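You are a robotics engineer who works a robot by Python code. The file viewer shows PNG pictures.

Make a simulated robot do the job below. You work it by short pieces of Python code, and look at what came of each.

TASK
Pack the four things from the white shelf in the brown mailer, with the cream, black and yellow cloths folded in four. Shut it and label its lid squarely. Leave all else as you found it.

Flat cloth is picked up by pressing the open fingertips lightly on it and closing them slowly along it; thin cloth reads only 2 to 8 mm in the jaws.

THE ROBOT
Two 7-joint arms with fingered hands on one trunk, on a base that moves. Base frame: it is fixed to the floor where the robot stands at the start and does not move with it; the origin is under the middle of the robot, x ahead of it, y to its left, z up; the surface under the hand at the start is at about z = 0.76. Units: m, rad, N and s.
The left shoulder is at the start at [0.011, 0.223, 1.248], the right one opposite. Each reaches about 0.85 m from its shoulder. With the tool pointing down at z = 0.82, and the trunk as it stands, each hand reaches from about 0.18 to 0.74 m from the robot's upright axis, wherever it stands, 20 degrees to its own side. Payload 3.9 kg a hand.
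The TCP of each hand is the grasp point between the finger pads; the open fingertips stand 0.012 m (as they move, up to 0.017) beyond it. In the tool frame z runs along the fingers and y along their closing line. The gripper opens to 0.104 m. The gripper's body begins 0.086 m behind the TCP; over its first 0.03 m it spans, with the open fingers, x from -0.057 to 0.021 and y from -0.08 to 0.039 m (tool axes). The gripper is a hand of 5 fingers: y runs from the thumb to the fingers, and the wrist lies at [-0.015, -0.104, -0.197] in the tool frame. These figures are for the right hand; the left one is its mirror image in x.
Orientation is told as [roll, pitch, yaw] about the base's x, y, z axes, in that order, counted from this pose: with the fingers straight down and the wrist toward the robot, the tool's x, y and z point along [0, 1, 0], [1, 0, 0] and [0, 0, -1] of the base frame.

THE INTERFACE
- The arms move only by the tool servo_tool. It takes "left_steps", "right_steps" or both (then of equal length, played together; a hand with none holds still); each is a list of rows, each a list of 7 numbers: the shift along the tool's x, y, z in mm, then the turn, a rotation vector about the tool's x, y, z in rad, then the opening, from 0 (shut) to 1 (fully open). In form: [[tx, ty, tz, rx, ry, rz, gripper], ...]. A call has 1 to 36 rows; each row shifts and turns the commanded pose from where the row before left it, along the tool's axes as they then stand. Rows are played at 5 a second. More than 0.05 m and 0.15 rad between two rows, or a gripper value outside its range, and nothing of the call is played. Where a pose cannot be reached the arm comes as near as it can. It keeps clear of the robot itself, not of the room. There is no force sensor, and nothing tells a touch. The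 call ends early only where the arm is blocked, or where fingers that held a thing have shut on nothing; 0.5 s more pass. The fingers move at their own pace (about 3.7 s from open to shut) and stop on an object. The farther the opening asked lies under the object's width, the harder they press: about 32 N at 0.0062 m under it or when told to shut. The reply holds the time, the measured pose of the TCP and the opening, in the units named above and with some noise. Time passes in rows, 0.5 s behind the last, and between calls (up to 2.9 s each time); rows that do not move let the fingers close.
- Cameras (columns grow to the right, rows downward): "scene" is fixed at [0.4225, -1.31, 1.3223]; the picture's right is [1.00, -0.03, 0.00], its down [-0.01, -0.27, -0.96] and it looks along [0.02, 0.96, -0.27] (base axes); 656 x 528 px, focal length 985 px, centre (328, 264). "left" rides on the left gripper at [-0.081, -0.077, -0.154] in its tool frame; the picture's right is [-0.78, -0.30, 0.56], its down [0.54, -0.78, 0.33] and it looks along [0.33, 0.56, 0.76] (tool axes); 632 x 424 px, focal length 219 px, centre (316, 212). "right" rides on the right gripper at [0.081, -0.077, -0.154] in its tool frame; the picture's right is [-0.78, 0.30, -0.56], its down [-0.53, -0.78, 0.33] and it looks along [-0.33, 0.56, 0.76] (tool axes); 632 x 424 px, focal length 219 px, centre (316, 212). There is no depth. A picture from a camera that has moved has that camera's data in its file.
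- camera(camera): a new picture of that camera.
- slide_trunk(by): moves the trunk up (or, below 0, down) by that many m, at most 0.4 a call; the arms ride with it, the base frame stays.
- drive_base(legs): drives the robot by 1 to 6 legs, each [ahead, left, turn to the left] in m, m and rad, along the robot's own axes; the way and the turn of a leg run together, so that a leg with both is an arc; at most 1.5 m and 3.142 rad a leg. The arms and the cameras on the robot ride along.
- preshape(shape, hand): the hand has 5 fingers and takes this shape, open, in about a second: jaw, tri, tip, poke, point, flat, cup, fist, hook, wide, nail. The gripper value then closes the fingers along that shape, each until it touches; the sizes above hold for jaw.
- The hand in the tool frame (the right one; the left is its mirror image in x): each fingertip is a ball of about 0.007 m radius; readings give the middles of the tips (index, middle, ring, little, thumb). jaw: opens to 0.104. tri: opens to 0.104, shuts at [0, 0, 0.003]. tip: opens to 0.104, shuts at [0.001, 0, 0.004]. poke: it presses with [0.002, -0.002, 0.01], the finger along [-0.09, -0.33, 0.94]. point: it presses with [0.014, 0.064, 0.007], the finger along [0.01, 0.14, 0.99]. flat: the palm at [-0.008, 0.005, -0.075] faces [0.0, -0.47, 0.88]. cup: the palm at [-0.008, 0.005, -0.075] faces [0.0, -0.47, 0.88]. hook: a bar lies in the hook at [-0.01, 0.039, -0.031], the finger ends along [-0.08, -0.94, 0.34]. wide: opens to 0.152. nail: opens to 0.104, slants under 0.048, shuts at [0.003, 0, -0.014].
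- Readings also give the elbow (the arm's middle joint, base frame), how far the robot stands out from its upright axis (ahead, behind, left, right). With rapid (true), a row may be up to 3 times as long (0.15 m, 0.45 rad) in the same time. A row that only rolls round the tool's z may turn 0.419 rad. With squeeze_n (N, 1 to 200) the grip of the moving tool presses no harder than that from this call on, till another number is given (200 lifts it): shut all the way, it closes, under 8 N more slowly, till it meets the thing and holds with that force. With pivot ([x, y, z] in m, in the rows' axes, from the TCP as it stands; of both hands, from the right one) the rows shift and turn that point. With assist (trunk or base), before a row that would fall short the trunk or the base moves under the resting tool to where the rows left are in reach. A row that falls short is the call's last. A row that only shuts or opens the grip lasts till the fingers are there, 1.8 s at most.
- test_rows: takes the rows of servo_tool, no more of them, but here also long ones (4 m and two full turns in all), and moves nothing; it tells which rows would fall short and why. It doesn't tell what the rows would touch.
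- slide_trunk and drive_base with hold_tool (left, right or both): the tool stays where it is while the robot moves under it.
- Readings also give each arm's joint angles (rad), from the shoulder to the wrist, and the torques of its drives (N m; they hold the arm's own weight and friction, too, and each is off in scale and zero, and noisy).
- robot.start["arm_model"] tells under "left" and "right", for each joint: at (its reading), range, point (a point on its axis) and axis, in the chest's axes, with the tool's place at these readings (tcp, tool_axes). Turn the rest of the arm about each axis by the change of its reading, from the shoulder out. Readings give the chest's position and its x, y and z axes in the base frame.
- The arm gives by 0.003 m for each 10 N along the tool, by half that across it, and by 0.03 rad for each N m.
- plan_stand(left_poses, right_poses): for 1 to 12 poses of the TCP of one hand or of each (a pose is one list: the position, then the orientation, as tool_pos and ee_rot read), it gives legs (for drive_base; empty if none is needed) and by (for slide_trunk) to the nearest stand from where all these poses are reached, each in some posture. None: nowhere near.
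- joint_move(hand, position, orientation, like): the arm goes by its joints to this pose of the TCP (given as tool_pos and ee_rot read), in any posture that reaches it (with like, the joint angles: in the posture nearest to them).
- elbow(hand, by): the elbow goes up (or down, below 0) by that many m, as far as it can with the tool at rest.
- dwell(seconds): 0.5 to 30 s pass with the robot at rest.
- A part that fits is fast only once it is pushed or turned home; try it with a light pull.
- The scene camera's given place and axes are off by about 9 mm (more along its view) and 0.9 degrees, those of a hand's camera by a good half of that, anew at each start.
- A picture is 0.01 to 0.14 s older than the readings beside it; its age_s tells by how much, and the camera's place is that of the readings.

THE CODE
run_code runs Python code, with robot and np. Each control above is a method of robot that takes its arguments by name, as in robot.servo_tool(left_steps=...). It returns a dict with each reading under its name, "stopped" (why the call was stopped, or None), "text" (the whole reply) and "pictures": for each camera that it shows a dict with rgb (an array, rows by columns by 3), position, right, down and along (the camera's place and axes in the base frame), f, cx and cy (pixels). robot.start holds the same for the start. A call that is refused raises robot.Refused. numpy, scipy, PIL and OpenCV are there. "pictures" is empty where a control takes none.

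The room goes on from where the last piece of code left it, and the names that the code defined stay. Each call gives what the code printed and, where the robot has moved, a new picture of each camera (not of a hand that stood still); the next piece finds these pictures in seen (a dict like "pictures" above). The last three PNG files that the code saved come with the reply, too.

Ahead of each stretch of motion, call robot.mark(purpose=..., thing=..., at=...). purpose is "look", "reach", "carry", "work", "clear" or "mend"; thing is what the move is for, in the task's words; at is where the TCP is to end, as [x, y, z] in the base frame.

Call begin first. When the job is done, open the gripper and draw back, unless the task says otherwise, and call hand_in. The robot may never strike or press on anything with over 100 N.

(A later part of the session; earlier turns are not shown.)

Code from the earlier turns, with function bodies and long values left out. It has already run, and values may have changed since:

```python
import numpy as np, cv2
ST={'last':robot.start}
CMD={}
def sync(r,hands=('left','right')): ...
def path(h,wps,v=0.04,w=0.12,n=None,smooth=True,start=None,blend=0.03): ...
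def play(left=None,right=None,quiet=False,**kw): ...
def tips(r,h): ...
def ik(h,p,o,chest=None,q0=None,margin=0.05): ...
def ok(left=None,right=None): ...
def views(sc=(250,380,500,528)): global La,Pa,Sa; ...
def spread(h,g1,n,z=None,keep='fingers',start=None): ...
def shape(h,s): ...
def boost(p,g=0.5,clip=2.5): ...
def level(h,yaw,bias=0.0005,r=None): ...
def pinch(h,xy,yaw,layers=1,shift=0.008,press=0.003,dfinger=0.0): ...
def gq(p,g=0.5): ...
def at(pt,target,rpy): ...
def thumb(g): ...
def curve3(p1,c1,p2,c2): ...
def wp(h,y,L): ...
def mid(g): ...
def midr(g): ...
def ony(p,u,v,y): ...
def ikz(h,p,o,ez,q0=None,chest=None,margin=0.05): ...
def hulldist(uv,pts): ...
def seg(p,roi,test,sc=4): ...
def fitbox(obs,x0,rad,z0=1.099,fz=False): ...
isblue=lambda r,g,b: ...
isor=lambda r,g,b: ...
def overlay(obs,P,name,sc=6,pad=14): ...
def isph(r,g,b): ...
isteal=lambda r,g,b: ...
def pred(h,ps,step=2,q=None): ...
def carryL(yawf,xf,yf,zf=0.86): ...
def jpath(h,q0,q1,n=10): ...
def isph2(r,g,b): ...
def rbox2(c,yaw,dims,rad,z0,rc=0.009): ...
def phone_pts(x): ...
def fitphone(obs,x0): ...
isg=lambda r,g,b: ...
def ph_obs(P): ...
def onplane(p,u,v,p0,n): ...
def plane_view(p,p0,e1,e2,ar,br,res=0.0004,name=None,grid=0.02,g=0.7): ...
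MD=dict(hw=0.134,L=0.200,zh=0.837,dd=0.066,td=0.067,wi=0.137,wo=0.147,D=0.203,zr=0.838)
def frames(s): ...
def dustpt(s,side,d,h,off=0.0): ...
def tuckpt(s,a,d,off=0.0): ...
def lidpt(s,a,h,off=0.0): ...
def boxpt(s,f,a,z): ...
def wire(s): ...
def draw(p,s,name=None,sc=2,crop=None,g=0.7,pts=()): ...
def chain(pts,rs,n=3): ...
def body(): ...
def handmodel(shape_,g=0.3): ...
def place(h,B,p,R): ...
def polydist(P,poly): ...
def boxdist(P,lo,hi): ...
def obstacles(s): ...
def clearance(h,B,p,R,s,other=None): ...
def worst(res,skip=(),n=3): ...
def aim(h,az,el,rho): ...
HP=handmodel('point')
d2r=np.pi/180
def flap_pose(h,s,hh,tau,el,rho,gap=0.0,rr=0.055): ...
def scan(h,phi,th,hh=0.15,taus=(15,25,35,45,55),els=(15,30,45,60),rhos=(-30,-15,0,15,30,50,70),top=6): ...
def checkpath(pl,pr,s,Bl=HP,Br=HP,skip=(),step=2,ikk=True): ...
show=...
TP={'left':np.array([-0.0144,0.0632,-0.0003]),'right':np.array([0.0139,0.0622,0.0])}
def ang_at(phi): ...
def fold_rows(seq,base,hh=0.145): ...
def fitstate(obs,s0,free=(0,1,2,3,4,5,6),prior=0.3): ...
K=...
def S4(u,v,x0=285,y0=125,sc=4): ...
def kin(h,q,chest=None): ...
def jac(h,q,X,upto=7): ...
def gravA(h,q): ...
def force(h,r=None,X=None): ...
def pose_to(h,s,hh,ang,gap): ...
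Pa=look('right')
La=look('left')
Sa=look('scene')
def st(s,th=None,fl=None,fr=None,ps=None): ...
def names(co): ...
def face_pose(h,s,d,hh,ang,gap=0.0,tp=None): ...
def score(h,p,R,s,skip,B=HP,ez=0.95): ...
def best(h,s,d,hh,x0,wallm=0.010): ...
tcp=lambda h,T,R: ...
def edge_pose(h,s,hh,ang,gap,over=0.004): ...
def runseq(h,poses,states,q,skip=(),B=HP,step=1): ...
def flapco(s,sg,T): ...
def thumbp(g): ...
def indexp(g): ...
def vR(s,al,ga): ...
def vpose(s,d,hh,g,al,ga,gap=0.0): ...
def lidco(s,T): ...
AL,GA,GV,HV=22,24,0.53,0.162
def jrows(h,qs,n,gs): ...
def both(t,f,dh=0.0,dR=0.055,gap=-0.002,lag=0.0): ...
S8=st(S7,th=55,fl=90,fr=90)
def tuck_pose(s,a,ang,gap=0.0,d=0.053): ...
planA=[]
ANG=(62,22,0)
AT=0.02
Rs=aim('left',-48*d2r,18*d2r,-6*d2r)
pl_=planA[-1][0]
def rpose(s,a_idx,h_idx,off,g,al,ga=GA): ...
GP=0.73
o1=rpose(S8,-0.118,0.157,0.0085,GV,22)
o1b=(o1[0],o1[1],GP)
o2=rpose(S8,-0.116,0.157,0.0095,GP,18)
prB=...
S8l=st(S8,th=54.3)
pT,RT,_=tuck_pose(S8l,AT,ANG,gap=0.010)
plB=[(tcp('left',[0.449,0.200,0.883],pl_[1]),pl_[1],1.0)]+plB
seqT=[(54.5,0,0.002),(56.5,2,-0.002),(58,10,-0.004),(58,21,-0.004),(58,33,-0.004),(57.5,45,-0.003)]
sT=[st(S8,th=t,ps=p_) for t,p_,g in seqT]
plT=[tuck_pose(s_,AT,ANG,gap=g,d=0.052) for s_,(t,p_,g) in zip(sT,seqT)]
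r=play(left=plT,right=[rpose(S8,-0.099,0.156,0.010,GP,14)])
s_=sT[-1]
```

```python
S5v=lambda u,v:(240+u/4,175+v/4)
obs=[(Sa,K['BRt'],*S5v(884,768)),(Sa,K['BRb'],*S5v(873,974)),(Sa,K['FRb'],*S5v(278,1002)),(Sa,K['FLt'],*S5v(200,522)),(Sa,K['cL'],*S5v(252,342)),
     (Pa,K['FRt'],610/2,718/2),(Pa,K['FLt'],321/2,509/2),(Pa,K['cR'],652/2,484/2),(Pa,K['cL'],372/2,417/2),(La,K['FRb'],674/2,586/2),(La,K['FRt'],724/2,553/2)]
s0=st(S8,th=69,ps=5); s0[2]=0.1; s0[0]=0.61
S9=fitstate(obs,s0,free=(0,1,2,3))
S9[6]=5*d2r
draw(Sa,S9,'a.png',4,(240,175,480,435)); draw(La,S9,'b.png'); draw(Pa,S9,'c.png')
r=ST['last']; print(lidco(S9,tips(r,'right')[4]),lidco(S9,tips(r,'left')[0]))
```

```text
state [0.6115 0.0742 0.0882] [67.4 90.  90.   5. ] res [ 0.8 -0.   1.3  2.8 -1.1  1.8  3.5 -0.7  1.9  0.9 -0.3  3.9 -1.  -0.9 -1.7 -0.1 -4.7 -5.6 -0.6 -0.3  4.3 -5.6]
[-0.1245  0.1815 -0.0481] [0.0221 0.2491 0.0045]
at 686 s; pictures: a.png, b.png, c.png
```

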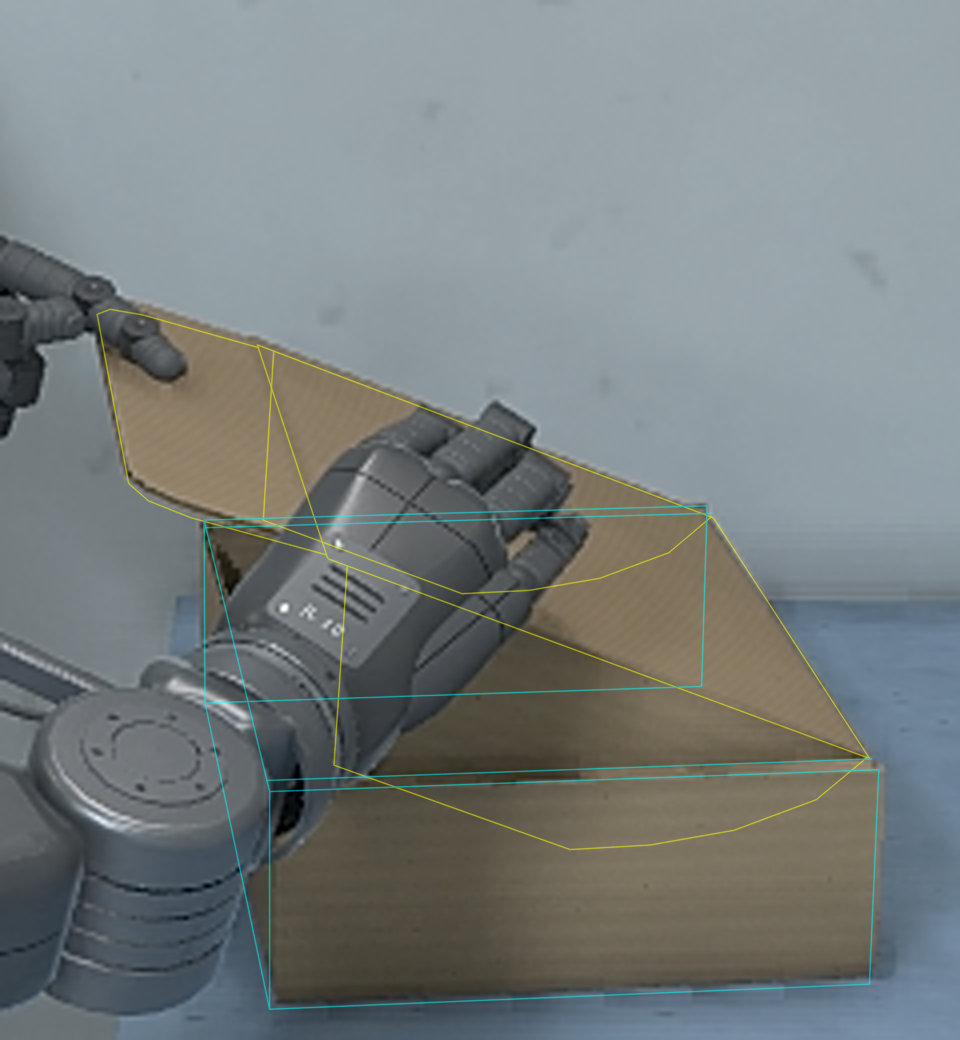

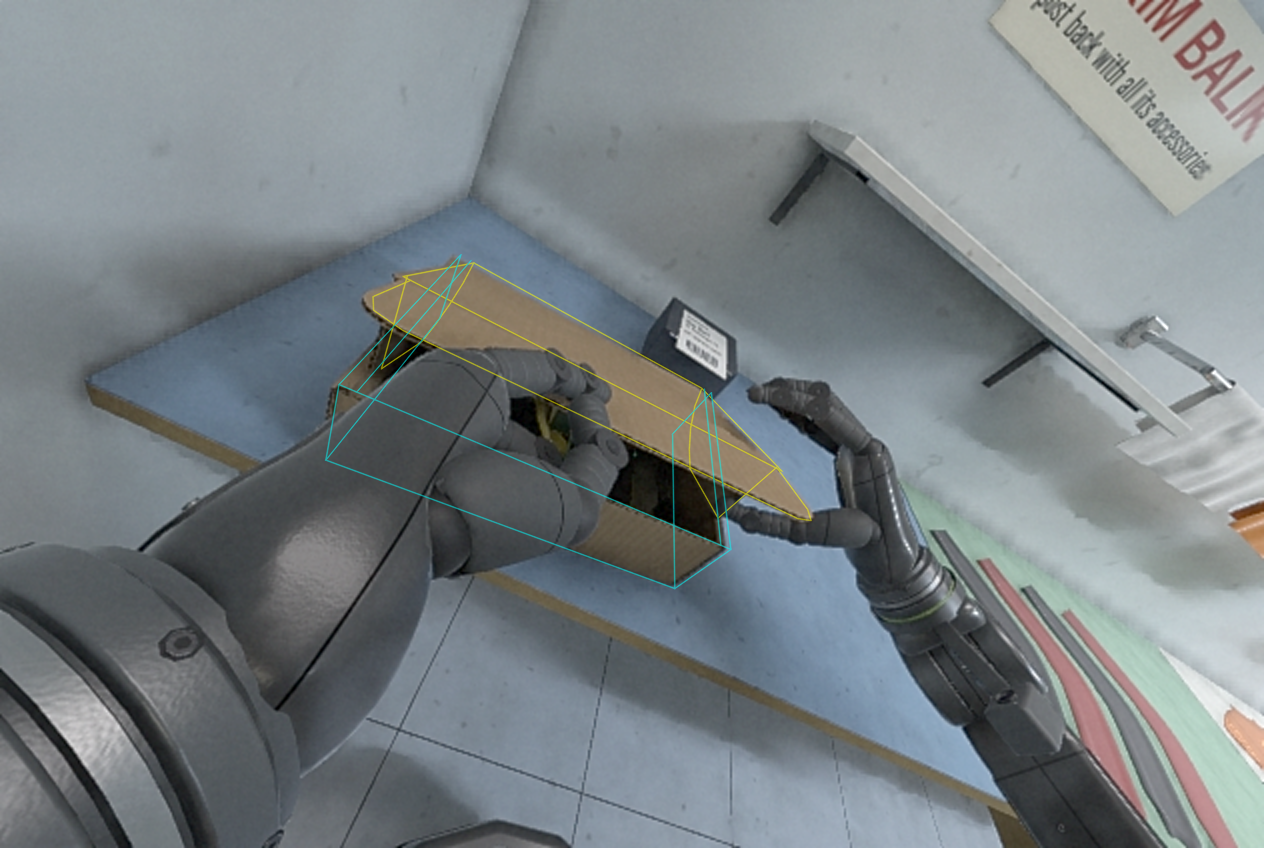

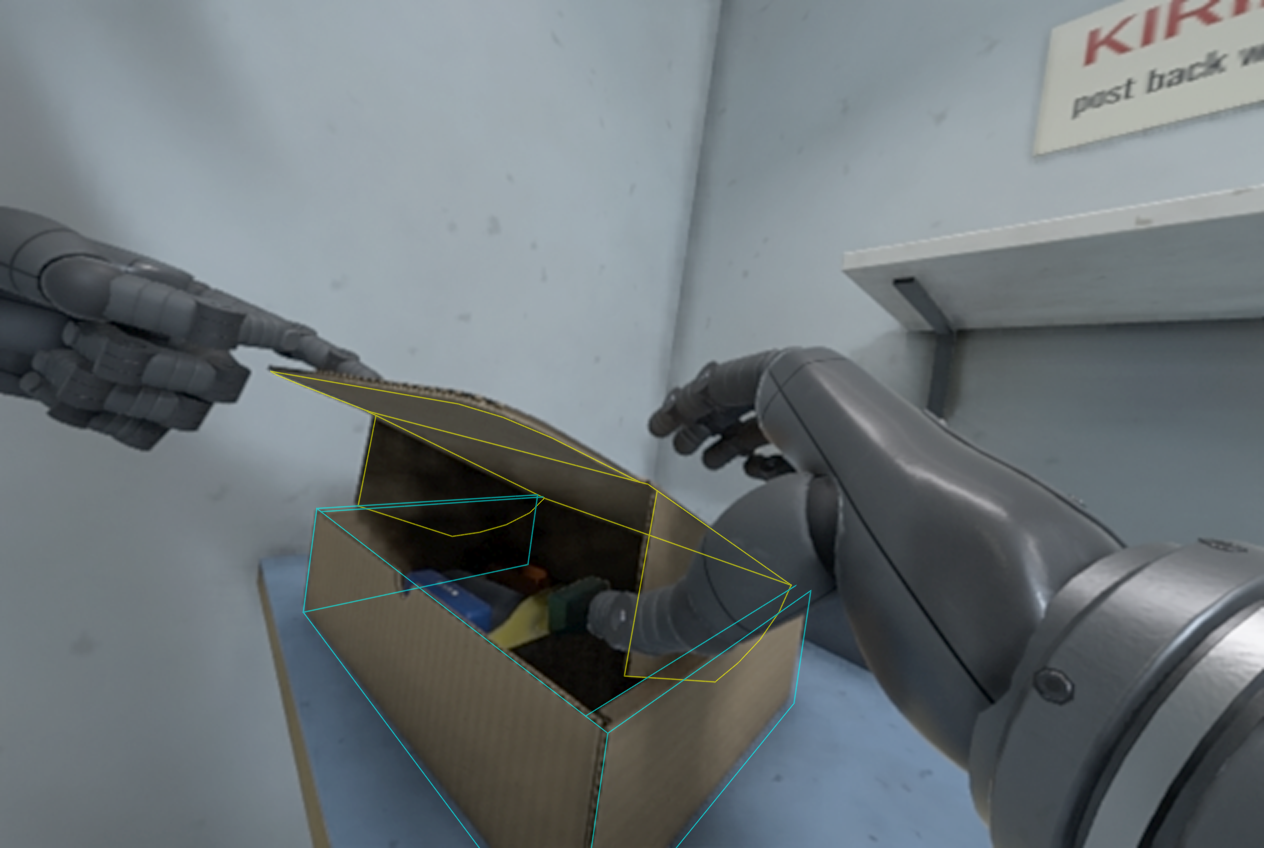

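```python
SG=st(S9,th=53,ps=0)
for ang,a_ in [((75,22,0),-0.055),((85,22,0),-0.055),((85,15,0),-0.065)]:
    print(ang,a_); qq=None
    for t,ps_,g in [(53,0,0.02),(55,20,0),(55,45,0),(55,70,0),(55,90,0),(55,110,0),(64,110,0),(72,110,0.003)]:
        s_=st(S9,th=t,ps=ps_); p,R,_=tuck_pose(s_,a_,ang,gap=g)
        if qq is None: qq,e,a,el=ikz('left',p,R,1.03)
        else: qq,e,a,el=ik('left',p,R,q0=qq)
        pr_=rpose(st(S9,th=min(t,55)),-0.115,0.145,0.01,0.7,6)
        print('  ',t,ps_,np.round(p+R@TP['left'],3),worst(clearance('left',HP,p,R,s_,place('right',handmodel('jaw',0.7),pr_[0],pr_[1])),[('tip','tuck')],3),e,np.round(el,2),np.round(qq,2))
```

```text
(75, 22, 0) -0.055
   53 0 [0.433 0.003 1.014] curled-tuck 11 palm-tuck 15 index-tuck 20 0.0 [-0.08  0.22  1.03] [-0.65  0.65  0.22  2.42  1.06 -0.5   0.91]
   55 20 [0.405 0.001 0.975] index-tuck 4 thumb-tuck 19 curled-tuck 22 0.0 [-0.1   0.23  1.06] [-0.8   0.71  0.14  2.37  1.12 -0.27  0.77]
   55 45 [0.399 0.    0.952] index-tuck 8 thumb-tuck 25 curled-tuck 26 0.0 [-0.09  0.24  1.07] [-0.81  0.77  0.06  2.31  1.15 -0.15  0.72]
   55 70 [0.404 0.001 0.929] index-tuck 10 curled-tuck 32 thumb-tuck 32 0.0 [-0.08  0.26  1.07] [-0.75  0.83 -0.05  2.23  1.16 -0.05  0.71]
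   55 90 [0.415 0.002 0.914] index-tuck 10 thumb-tuck 37 curled-tuck 38 0.0 [-0.06  0.26  1.07] [-0.68  0.86 -0.13  2.16  1.17 -0.    0.72]
   55 110 [0.43  0.003 0.903] index-tuck 8 thumb-tuck 39 curled-front 39 0.0 [-0.04  0.27  1.06] [-0.59  0.88 -0.2   2.1   1.18  0.02  0.73]
   64 110 [0.422 0.002 0.873] index-tuck 7 tip-front 29 curled-front 35 0.0 [-0.02  0.27  1.06] [-0.53  0.94 -0.37  2.02  1.11  0.16  0.8 ]
   72 110 [0.416 0.002 0.845] tip-front 1 index-front 8 index-tuck 9 0.0 [-0.01  0.28  1.06] [-0.46  0.94 -0.49  1.93  1.04  0.26  0.86]
(85, 22, 0) -0.055
   53 0 [0.433 0.003 1.013] palm-tuck 0 curled-tuck 1 thumb-tuck 19 0.0 [-0.06  0.23  1.03] [-0.59  0.69  0.3   2.3   1.52 -0.64  0.51]
   55 20 [0.405 0.001 0.975] index-tuck 5 palm-tuck 11 curled-tuck 12 0.0 [-0.09  0.2   1.03] [-0.69  0.59  0.29  2.27  1.62 -0.64  0.27]
   55 45 [0.399 0.    0.952] index-tuck 7 palm-tuck 15 curled-tuck 16 0.0 [-0.1   0.19  1.02] [-0.69  0.54  0.26  2.21  1.66 -0.64  0.16]
   55 70 [0.404 0.001 0.929] index-tuck 8 palm-tuck 21 curled-tuck 22 0.0 [-0.1   0.18  1.01] [-0.66  0.51  0.23  2.14  1.68 -0.66  0.07]
   55 90 [0.415 0.002 0.914] index-tuck 7 palm-tuck 27 curled-tuck 28 0.0 [-0.08  0.18  1.  ] [-0.6   0.5   0.19  2.07  1.69 -0.67  0.03]
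   55 110 [0.43  0.003 0.903] index-tuck 5 curled-front 32 palm-tuck 32 0.0 [-0.07  0.17  0.99] [-0.54  0.5   0.16  2.01  1.69 -0.67  0.02]
   64 110 [0.422 0.002 0.873] index-tuck 4 curled-front 24 palm-front 25 0.0 [-0.07  0.16  0.98] [-0.54  0.44  0.16  1.93  1.74 -0.7  -0.12]
   72 110 [0.416 0.002 0.845] tip-front 1 index-tuck 5 index-front 7 0.0 [-0.07  0.14  0.98] [-0.53  0.39  0.15  1.84  1.79 -0.73 -0.24]
(85, 15, 0) -0.065
   53 0 [ 0.435 -0.007  1.015] palm-tuck -2 curled-tuck -1 thumb-tuck 17 0.0 [-0.06  0.23  1.03] [-0.59  0.7   0.22  2.26  1.71 -0.53  0.37]
   55 20 [ 0.406 -0.009  0.975] index-tuck 3 palm-tuck 8 curled-tuck 9 0.0 [-0.09  0.19  1.02] [-0.67  0.56  0.23  2.21  1.8  -0.6   0.12]
   55 45 [ 0.4   -0.01   0.952] index-tuck 5 palm-tuck 13 curled-tuck 14 0.0 [-0.1   0.18  1.01] [-0.67  0.51  0.21  2.15  1.84 -0.64  0.01]
   55 70 [ 0.405 -0.009  0.929] index-tuck 6 palm-tuck 20 curled-tuck 21 0.0 [-0.09  0.17  1.  ] [-0.63  0.47  0.19  2.07  1.86 -0.66 -0.07]
   55 90 [ 0.416 -0.008  0.914] index-tuck 5 palm-tuck 26 curled-tuck 27 0.0 [-0.08  0.16  0.99] [-0.58  0.46  0.16  2.    1.87 -0.68 -0.1 ]
   55 110 [ 0.431 -0.007  0.903] index-tuck 4 curled-front 26 palm-front 28 0.0 [-0.07  0.16  0.98] [-0.52  0.45  0.14  1.94  1.86 -0.69 -0.11]
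   64 110 [ 0.423 -0.008  0.873] index-tuck 3 palm-front 22 curled-front 23 0.0 [-0.07  0.14  0.98] [-0.51  0.39  0.14  1.85  1.9  -0.74 -0.24]
   72 110 [ 0.417 -0.008  0.845] tip-front 1 index-front 5 index-tuck 6 0.0 [-0.07  0.13  0.97] [-0.5   0.35  0.14  1.76  1.94 -0.78 -0.34]
at 686 s; pictures: none, as the robot has not moved
```

```python
for ang,a_ in [((80,28,18),-0.055),((78,35,25),-0.055)]:
    print(ang,a_); qq=None
    s_=st(S9,th=53,ps=0); p,R,_=tuck_pose(s_,a_,ang,gap=0.02)
    pl=path('left',[(CMD['left']['p']+[0.003,-0.005,0.04],None,1.0),(p,R,1.0)],v=0.03)
    qq=runseq('left',pl,[S9]*len(pl),ST['last']['left_joint angles'],step=10)
    for t,ps_,g in [(53,0,0.0),(55,20,0),(55,45,0),(55,70,0),(55,90,0),(55,110,0),(64,110,0),(72,110,0.003)]:
        s_=st(S9,th=t,ps=ps_); p,R,_=tuck_pose(s_,a_,ang,gap=g)
        qq,e,a,el=ik('left',p,R,q0=qq)
        pr_=rpose(st(S9,th=min(t,55)),-0.115,0.145,0.01,0.7,6)
        print('  ',t,ps_,np.round(p+R@TP['left'],3),worst(clearance('left',HP,p,R,s_,place('right',handmodel('jaw',0.7),pr_[0],pr_[1])),[('tip','tuck')],3),e,np.round(el,2),np.round(qq,2))
```

```text
(80, 28, 18) -0.055
6 [0.433 0.003 1.013] curled-tuck 31 palm-tuck 45 curled-lid 60  [-0.07  0.21  1.02] [-0.58  0.63  0.28  2.24  1.67 -0.58  0.01]
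   53 0 [0.421 0.002 0.997] index-tuck 2 palm-tuck 5 curled-tuck 6 0.0 [-0.08  0.2   1.02] [-0.62  0.58  0.28  2.23  1.71 -0.6  -0.09]
   55 20 [0.405 0.001 0.975] palm-tuck 5 curled-tuck 6 index-tuck 6 0.0 [-0.1   0.18  1.01] [-0.67  0.51  0.28  2.2   1.77 -0.64 -0.23]
   55 45 [0.399 0.    0.952] index-tuck 9 palm-tuck 10 curled-tuck 11 0.0 [-0.1   0.16  1.01] [-0.66  0.46  0.27  2.14  1.81 -0.67 -0.34]
   55 70 [0.404 0.001 0.93 ] index-tuck 10 palm-tuck 15 curled-tuck 16 0.0 [-0.1   0.15  1.  ] [-0.63  0.43  0.24  2.06  1.83 -0.69 -0.42]
   55 90 [0.415 0.002 0.914] index-tuck 9 palm-tuck 20 curled-tuck 21 0.0 [-0.08  0.15  0.99] [-0.58  0.41  0.22  1.99  1.83 -0.7  -0.45]
   55 110 [0.43  0.003 0.903] index-tuck 7 curled-front 24 palm-tuck 26 0.0 [-0.07  0.15  0.98] [-0.52  0.41  0.19  1.93  1.83 -0.71 -0.47]
   64 110 [0.422 0.002 0.873] index-tuck 5 curled-front 12 palm-front 17 0.0 [-0.07  0.13  0.97] [-0.51  0.36  0.19  1.84  1.87 -0.76 -0.59]
   72 110 [0.416 0.002 0.845] tip-front 1 index-tuck 7 index-front 9 0.0 [-0.07  0.12  0.96] [-0.49  0.31  0.19  1.75  1.91 -0.8  -0.7 ]
(78, 35, 25) -0.055
7 [0.433 0.003 1.013] curled-tuck 38 palm-tuck 57 curled-lid 65  [-0.06  0.23  1.03] [-0.59  0.7   0.28  2.26  1.61 -0.56 -0.04]
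   53 0 [0.421 0.002 0.997] palm-tuck 2 curled-tuck 3 index-tuck 4 0.0 [-0.08  0.22  1.03] [-0.63  0.65  0.28  2.25  1.65 -0.56 -0.15]
   55 20 [0.405 0.001 0.975] palm-tuck 1 curled-tuck 2 index-tuck 9 0.0 [-0.09  0.2   1.02] [-0.68  0.58  0.28  2.22  1.71 -0.59 -0.29]
   55 45 [0.399 0.    0.952] palm-tuck 5 curled-tuck 6 index-tuck 12 0.0 [-0.1   0.18  1.02] [-0.68  0.52  0.26  2.16  1.76 -0.62 -0.41]
   55 70 [0.404 0.001 0.93 ] curled-tuck 11 palm-tuck 12 index-tuck 12 0.0 [-0.09  0.17  1.  ] [-0.64  0.49  0.23  2.09  1.78 -0.64 -0.49]
   55 90 [0.415 0.002 0.914] index-tuck 11 curled-tuck 16 palm-tuck 17 0.0 [-0.08  0.17  0.99] [-0.58  0.47  0.2   2.02  1.79 -0.65 -0.53]
   55 110 [0.43  0.003 0.903] index-tuck 8 curled-tuck 22 palm-tuck 23 0.0 [-0.07  0.17  0.99] [-0.52  0.47  0.17  1.96  1.79 -0.66 -0.54]
   64 110 [0.422 0.002 0.873] index-tuck 6 curled-front 10 palm-front 23 0.0 [-0.07  0.15  0.98] [-0.52  0.41  0.17  1.87  1.83 -0.7  -0.68]
   72 110 [0.416 0.002 0.845] tip-front 1 index-tuck 7 index-front 11 0.0 [-0.07  0.13  0.97] [-0.5   0.36  0.17  1.78  1.87 -0.75 -0.79]
at 686 s; pictures: none, as the robot has not moved
```

```python
ANG=(75,27,15); AT=-0.055
pT,RT,_=tuck_pose(st(S9,th=52,ps=0),AT,ANG,gap=0.022)
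pl=path('left',[(CMD['left']['p']+[0.006,-0.005,0.045],None,1.0),(pT,RT,1.0)],v=0.025,w=0.1)
robot.mark(purpose='mend',thing="mailer's tuck flap",at=pT.tolist())
r=play(left=pl)
print(r['left_joint angles'],r['right_fingertips'][4])
show(S9,sc=(240,175,480,435))
```

```text
t=688.3 stopped=None base=[0.0584, -0.2071, 0.013]
 left [0.3791, -0.0024, 0.9902] [-1.086, -0.236, 0.23] w=0.0000 err(mm)=[ 0.1  1.  -0.8] elbow=[-0.07, 0.223, 1.033]
[-0.634, 0.679, 0.223, 2.323, 1.401, -0.415, 0.335] [-0.0004, -0.047, 0.0032]
at 688 s; pictures: scene, left, a.png, b.png, c.png
```

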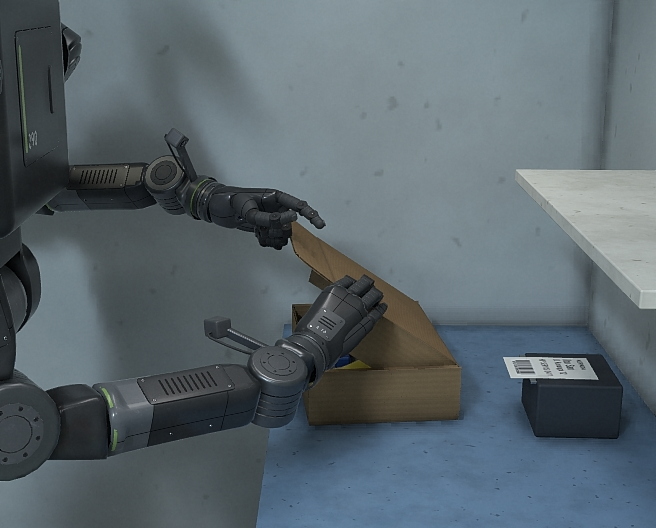

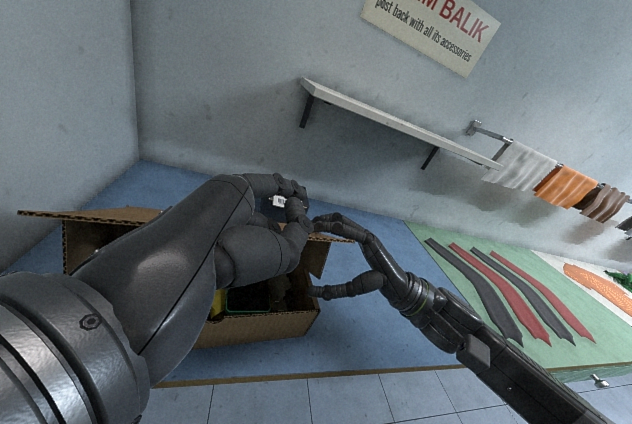

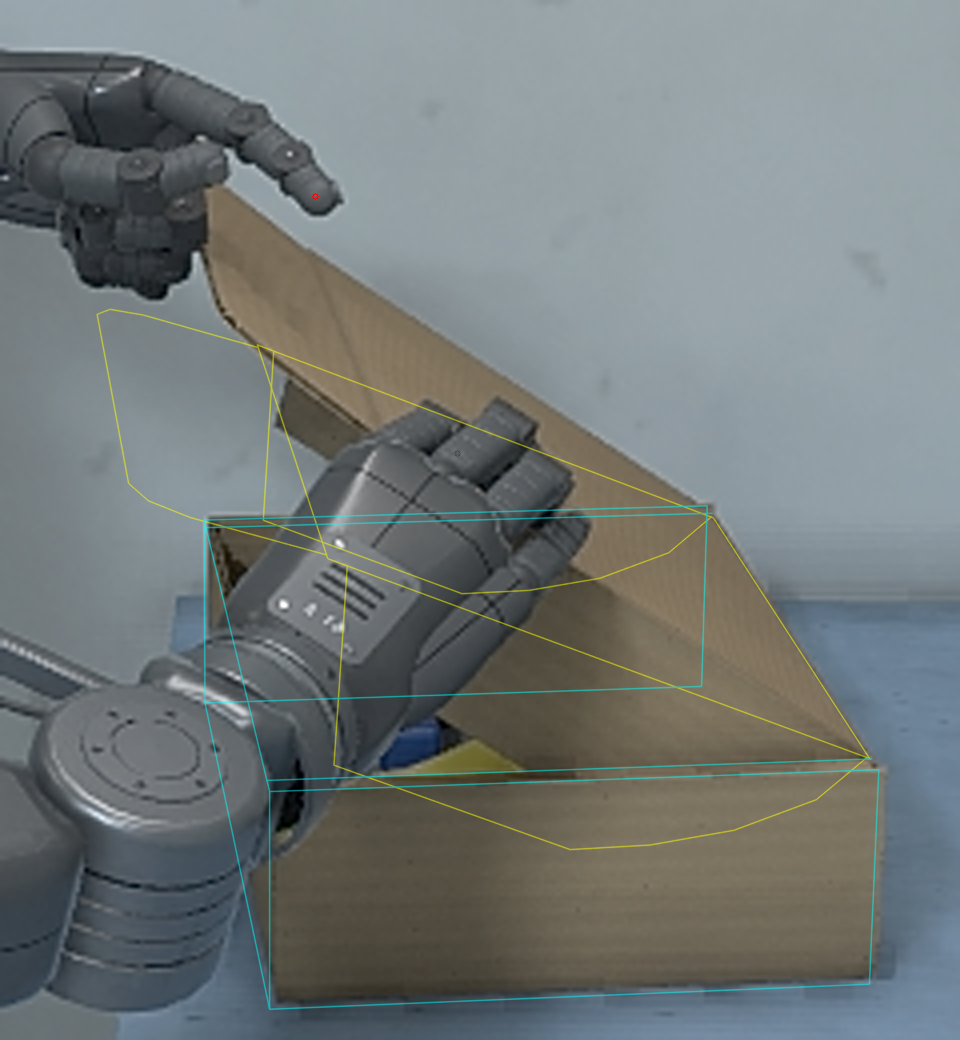

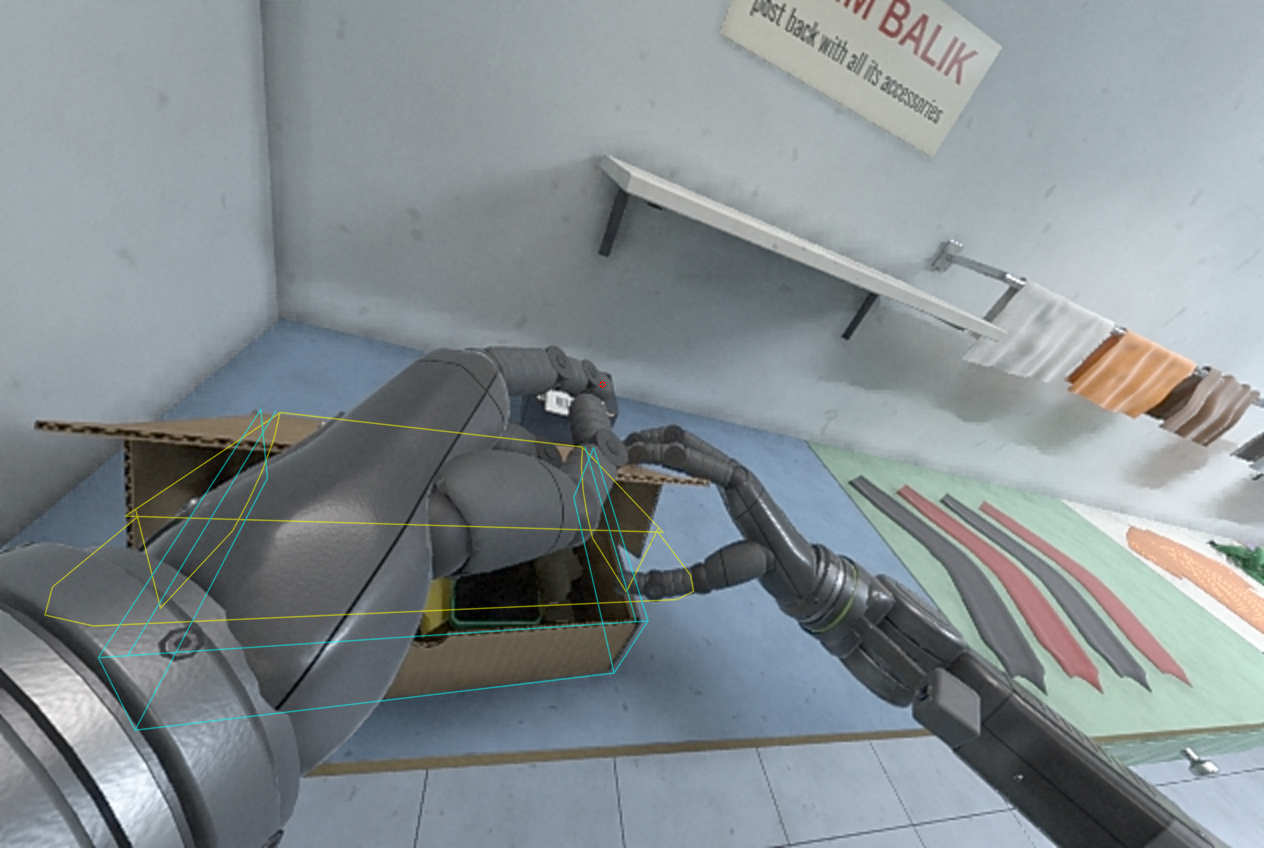

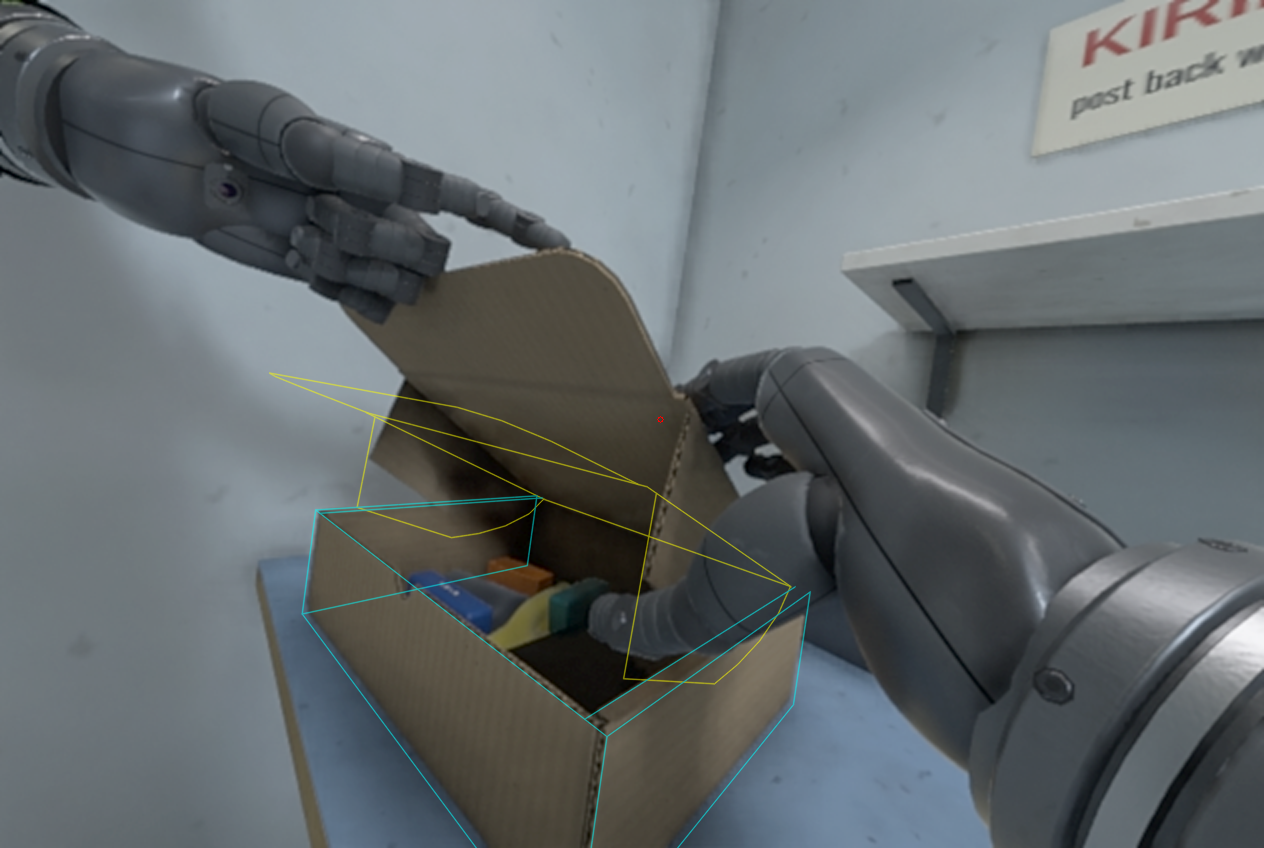

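```python
obs=[(Sa,K['BRt'],*S5v(887,768)),(Sa,K['BRb'],*S5v(876,974)),(Sa,K['FRb'],*S5v(280,1002)),(Sa,K['FLt'],*S5v(205,517)),(Sa,K['cL'],*S5v(305,250)),(Sa,K['dLo'],*S5v(275,425)),
     (Pa,K['FRt'],608/2,718/2),(Pa,K['FLt'],321/2,509/2),(Pa,K['cR'],688/2,397/2),(Pa,K['cL'],404/2,375/2),(Pa,K['dLo'],369/2,458/2),(La,K['FRb'],614/2,672/2),(La,K['FRt'],644/2,618/2),(La,K['dRo'],643/2,557/2)]
s0=st(S9,th=55,ps=0)
S10=fitstate(obs,s0,free=(0,1,2,3,4,5))
draw(Sa,S10,'a.png',4,(240,175,480,435)); draw(La,S10,'b.png',4,(200,170,400,370)); draw(Pa,S10,'c.png')
r=ST['last']; print([lidco(S10,t) for t in tips(r,'right')],flapco(S10,-1,tips(r,'right')[4]),r['right_fingertips'],force('right')[0])
```

```text
state [0.6122 0.0745 0.0849] [55.8 85.6 87.8  0. ] res [-0.  -0.1  0.5  2.7 -1.6  1.4  2.7  1.   1.4  1.9  0.6  0.6 -0.4  4.4 -0.5  0.2 -0.4 -0.3 -3.8 -4.8 -0.4 -0.2 -3.  -1.9  0.3 -0.3 -0.  -0.7]
[array([-0.1029,  0.1714,  0.0066]), array([-0.1112,  0.1558,  0.0074]), array([-0.1216,  0.1438,  0.0082]), array([-0.1398,  0.1354,  0.0114]), array([-0.126 ,  0.1676, -0.0848])] [ 0.0844  0.1676 -0.0112] [[0.0064, 0.0471, 0.004], [-0.0113, 0.0465, 0.0036], [-0.0267, 0.0454, -0.0002], [-0.0425, 0.0449, -0.0129], [-0.0004, -0.047, 0.0032]] [-2.6 -1.5 -1.3]
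at 688 s; pictures: a.png, b.png, c.png
```

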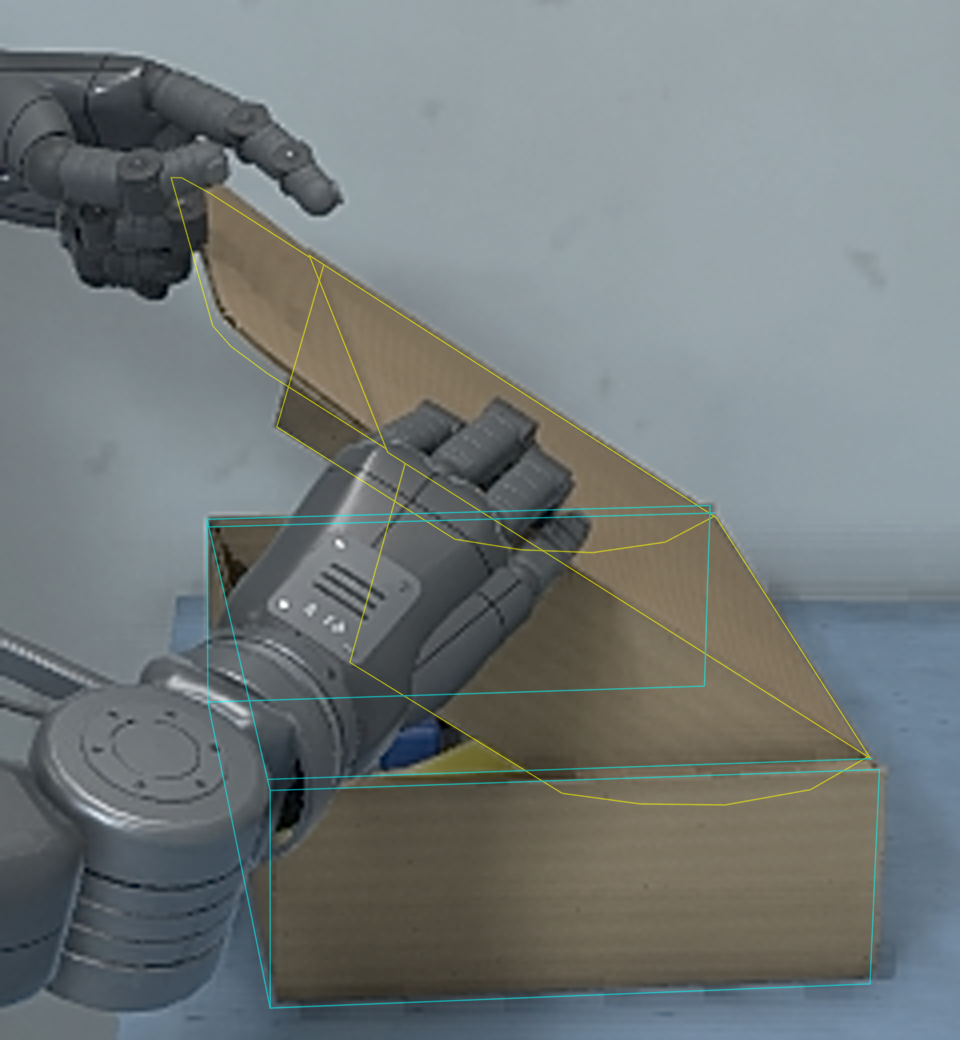

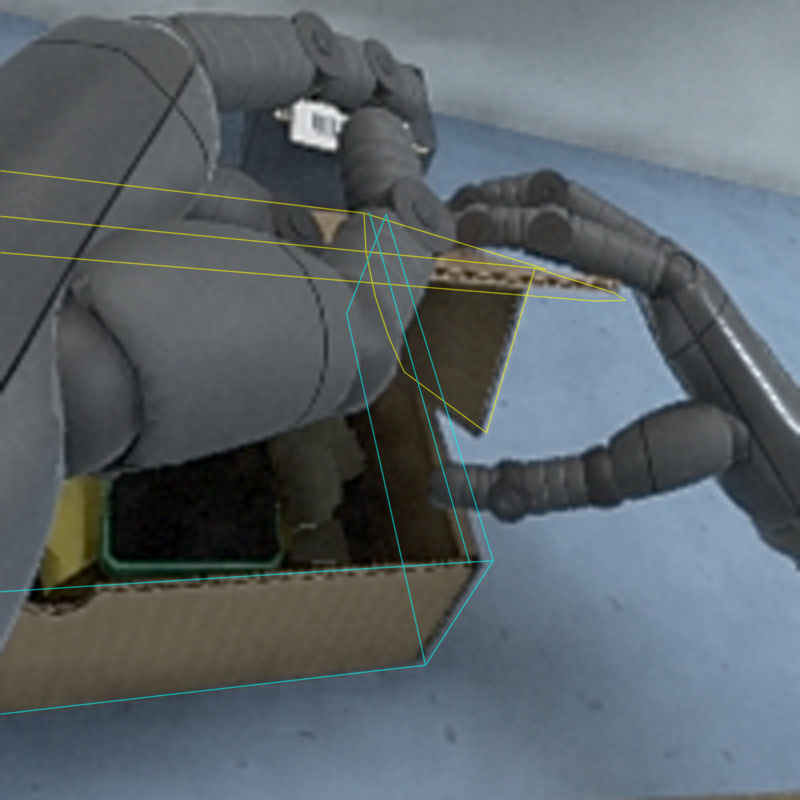

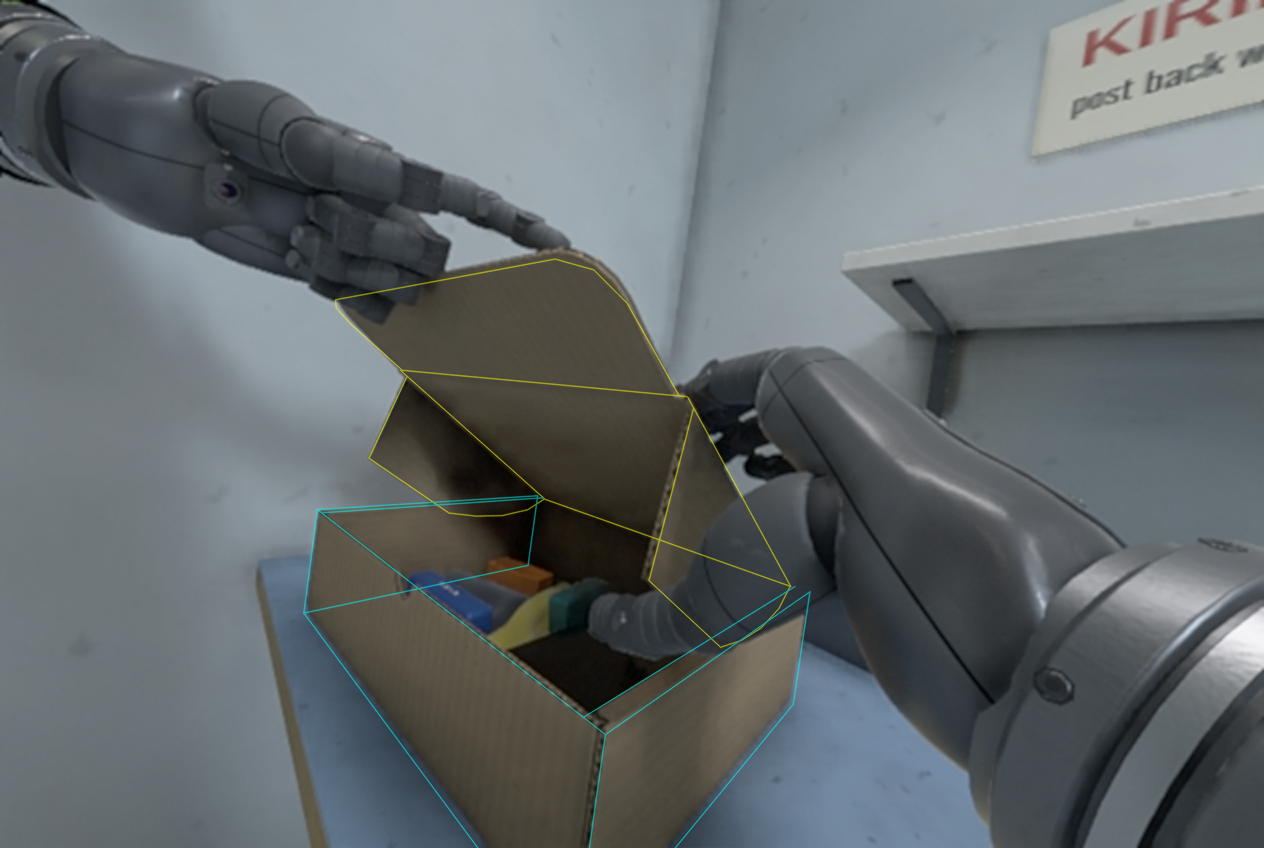

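```python
S10=np.array([0.6128,0.0755,0.085,55.3*d2r,90*d2r,88*d2r,0.0]); MD['wo']=0.146
SG=st(S10,th=54)
def gpose(s,i_th,h_th,d_tcp,al,g,ga=GA):
    R=vR(s,al,ga); O,X,Y,Z,up,w=frames(s)
    Tt=O+Y*(-0.137+i_th)+up*h_th+w*0.074; gg=0.675
    p=Tt-R@thumbp(gg); p=p+w*(d_tcp-(p-O)@w); return p,R,g
g1=gpose(SG,0.016,0.152,0.0325,8,GP)
prG=[(CMD['right']['p']*0.5+g1[0]*0.5+[0,0,-0.002],vR(SG,11,GA),GP),g1]
for p,R,g in prG+[(g1[0],g1[1],0.66)]:
    print(np.round(p,4),'idx',lidco(SG,p+R@indexp(g)),'ring',lidco(SG,p+R@[-0.0275,0.008+0.052*g,0]),'thumb',flapco(SG,-1,p+R@thumbp(g)),round((p+R@thumbp(g))[2],3),worst(clearance('right',handmodel('jaw',g),p,R,SG),[('tip','lid')],4))
AT=-0.072
for ez in (None,1.0):
    qq=ST['last']['left_joint angles'] if ez is None else ikz('left',CMD['left']['p'],CMD['left']['R'],ez)[0]
    for t,ps_,g in [(54,0,0.0),(55,20,0),(55,45,0),(55,70,0),(55,90,0),(55,110,0),(64,110,0),(72,110,0.003)]:
        s_=st(S10,th=t,ps=ps_); p,R,_=tuck_pose(s_,AT,ANG,gap=g); qq,e,a,el=ik('left',p,R,q0=qq)
        print('  ',t,ps_,np.round(p+R@TP['left'],3),worst(clearance('left',HP,p,R,s_,place('right',handmodel('jaw',0.67),g1[0],g1[1])),[('tip','tuck')],3),e,np.round(el,2),np.round(qq,2))
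```

```text
[ 0.4723 -0.0555  0.8973] idx [-0.104   0.1616  0.003 ] ring [-0.1208  0.1326  0.0073] thumb [ 0.0852  0.1565 -0.0123] 0.86 fingers-lid 0 tip-dR 4 thumbtip-dR 6 fingers-dR 6
[ 0.4802 -0.0539  0.9008] idx [-0.1054  0.1571  0.0112] ring [-0.1224  0.1281  0.0146] thumb [ 0.0779  0.152  -0.0153] 0.863 thumbtip-dR -1 thumb-dR -0 fingers-lid 8 tip-dR 10
[ 0.4802 -0.0539  0.9008] idx [-0.1059  0.1571  0.0076] ring [-0.1229  0.1281  0.011 ] thumb [ 0.0743  0.152  -0.0157] 0.866 thumbtip-dR -4 thumb-dR -3 fingers-lid 5 tip-dR 7
   54 0 [ 0.421 -0.013  0.994] index-tuck 1 thumb-tuck 13 curled-tuck 16 0.0 [-0.09  0.21  1.03] [-0.68  0.64  0.15  2.31  1.41 -0.36  0.22]
   55 20 [ 0.407 -0.014  0.975] index-tuck 6 palm-tuck 16 thumb-tuck 16 0.0 [-0.1   0.2   1.03] [-0.72  0.59  0.14  2.28  1.55 -0.36  0.02]
   55 45 [ 0.402 -0.015  0.952] index-tuck 9 curled-tuck 20 palm-tuck 20 0.0 [-0.11  0.18  1.02] [-0.72  0.52  0.14  2.22  1.66 -0.41 -0.17]
   55 70 [ 0.407 -0.014  0.93 ] index-tuck 11 curled-tuck 25 palm-tuck 26 0.0 [-0.11  0.16  1.01] [-0.68  0.46  0.12  2.14  1.72 -0.45 -0.28]
   55 90 [ 0.417 -0.013  0.914] index-tuck 10 curled-tuck 30 palm-tuck 32 0.0 [-0.1   0.16  1.  ] [-0.63  0.44  0.1   2.08  1.74 -0.47 -0.33]
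   55 110 [ 0.432 -0.012  0.903] index-tuck 8 curled-front 29 curled-tuck 36 0.0 [-0.08  0.15  0.99] [-0.57  0.44  0.08  2.01  1.75 -0.48 -0.34]
   64 110 [ 0.424 -0.013  0.873] index-tuck 7 curled-front 21 palm-front 28 0.0 [-0.08  0.13  0.98] [-0.56  0.35  0.1   1.92  1.82 -0.55 -0.5 ]
   72 110 [ 0.418 -0.013  0.845] tip-front 1 index-tuck 9 index-front 9 0.0 [-0.08  0.11  0.97] [-0.55  0.29  0.12  1.83  1.88 -0.61 -0.64]
   54 0 [ 0.421 -0.013  0.994] index-tuck 1 thumb-tuck 13 curled-tuck 16 0.0 [-0.1   0.16  1.  ] [-0.64  0.46  0.23  2.31  1.41 -0.55  0.15]
   55 20 [ 0.407 -0.014  0.975] index-tuck 6 palm-tuck 16 thumb-tuck 16 0.0 [-0.11  0.15  1.01] [-0.69  0.42  0.22  2.28  1.5  -0.54 -0.  ]
   55 45 [ 0.402 -0.015  0.952] index-tuck 9 curled-tuck 20 palm-tuck 20 0.0 [-0.12  0.14  1.  ] [-0.69  0.38  0.21  2.22  1.59 -0.55 -0.15]
   55 70 [ 0.407 -0.014  0.93 ] index-tuck 11 curled-tuck 25 palm-tuck 26 0.0 [-0.11  0.13  0.99] [-0.66  0.35  0.19  2.14  1.64 -0.57 -0.25]
   55 90 [ 0.417 -0.013  0.914] index-tuck 10 curled-tuck 30 palm-tuck 32 0.0 [-0.1   0.13  0.98] [-0.61  0.34  0.17  2.08  1.66 -0.58 -0.3 ]
   55 110 [ 0.432 -0.012  0.903] index-tuck 8 curled-front 29 curled-tuck 36 0.0 [-0.08  0.13  0.97] [-0.55  0.34  0.15  2.01  1.66 -0.59 -0.31]
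   64 110 [ 0.424 -0.013  0.873] index-tuck 7 curled-front 21 palm-front 28 0.0 [-0.09  0.11  0.97] [-0.55  0.27  0.16  1.92  1.74 -0.63 -0.47]
   72 110 [ 0.418 -0.013  0.845] tip-front 1 index-tuck 9 index-front 9 0.0 [-0.08  0.09  0.96] [-0.54  0.22  0.17  1.83  1.8  -0.68 -0.6 ]
at 688 s; pictures: none, as the robot has not moved
```

```python
g1=gpose(SG,0.015,0.152,0.0335,6,GP)
prG=[(CMD['right']['p']*0.5+g1[0]*0.5+[0,0,0.001],vR(SG,10,GA),GP),g1]
c=clearance('right',handmodel('jaw',GP),g1[0],g1[1],SG); print({k:round(v*1000) for k,v in c.items() if k[1] in('table','sideR2') and v<0.04})
robot.mark(purpose='mend',thing="mailer's lid",at=g1[0].tolist())
r=play(right=prG+[(g1[0],g1[1],0.55)],squeeze_n=16)
print(r['right_fingertips']); print([lidco(SG,t) for t in tips(r,'right')[:3]],flapco(SG,-1,tips(r,'right')[4]),force('right')[0])
show(SG,sc=(240,175,480,435)); draw(La,SG,'b.png',4,(200,170,400,370))
```

```text
{('thumbtip', 'sideR2'): 21, ('thumb', 'sideR2'): 22}
t=690.5 stopped=None base=[0.0585, -0.2071, 0.013]
 right [0.4776, -0.0569, 0.9019] [1.012, -0.942, 0.255] w=0.0601 err(mm)=[-2.3 -0.4  1.9] elbow=[0.129, -0.403, 0.926]
[[0.0056, 0.0387, 0.0046], [-0.0107, 0.0388, 0.0042], [-0.0281, 0.038, -0.0002], [-0.0417, 0.0349, -0.012], [0.0014, -0.0353, 0.0035]]
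[array([-0.1101,  0.1597,  0.0046]), array([-0.1171,  0.145 ,  0.0055]), array([-0.1283,  0.1309,  0.0059])] [ 0.0683  0.1558 -0.0162] [-2.1 -3.7  0.2]
at 690 s; pictures: scene, right, a.png, c.png, b.png
```

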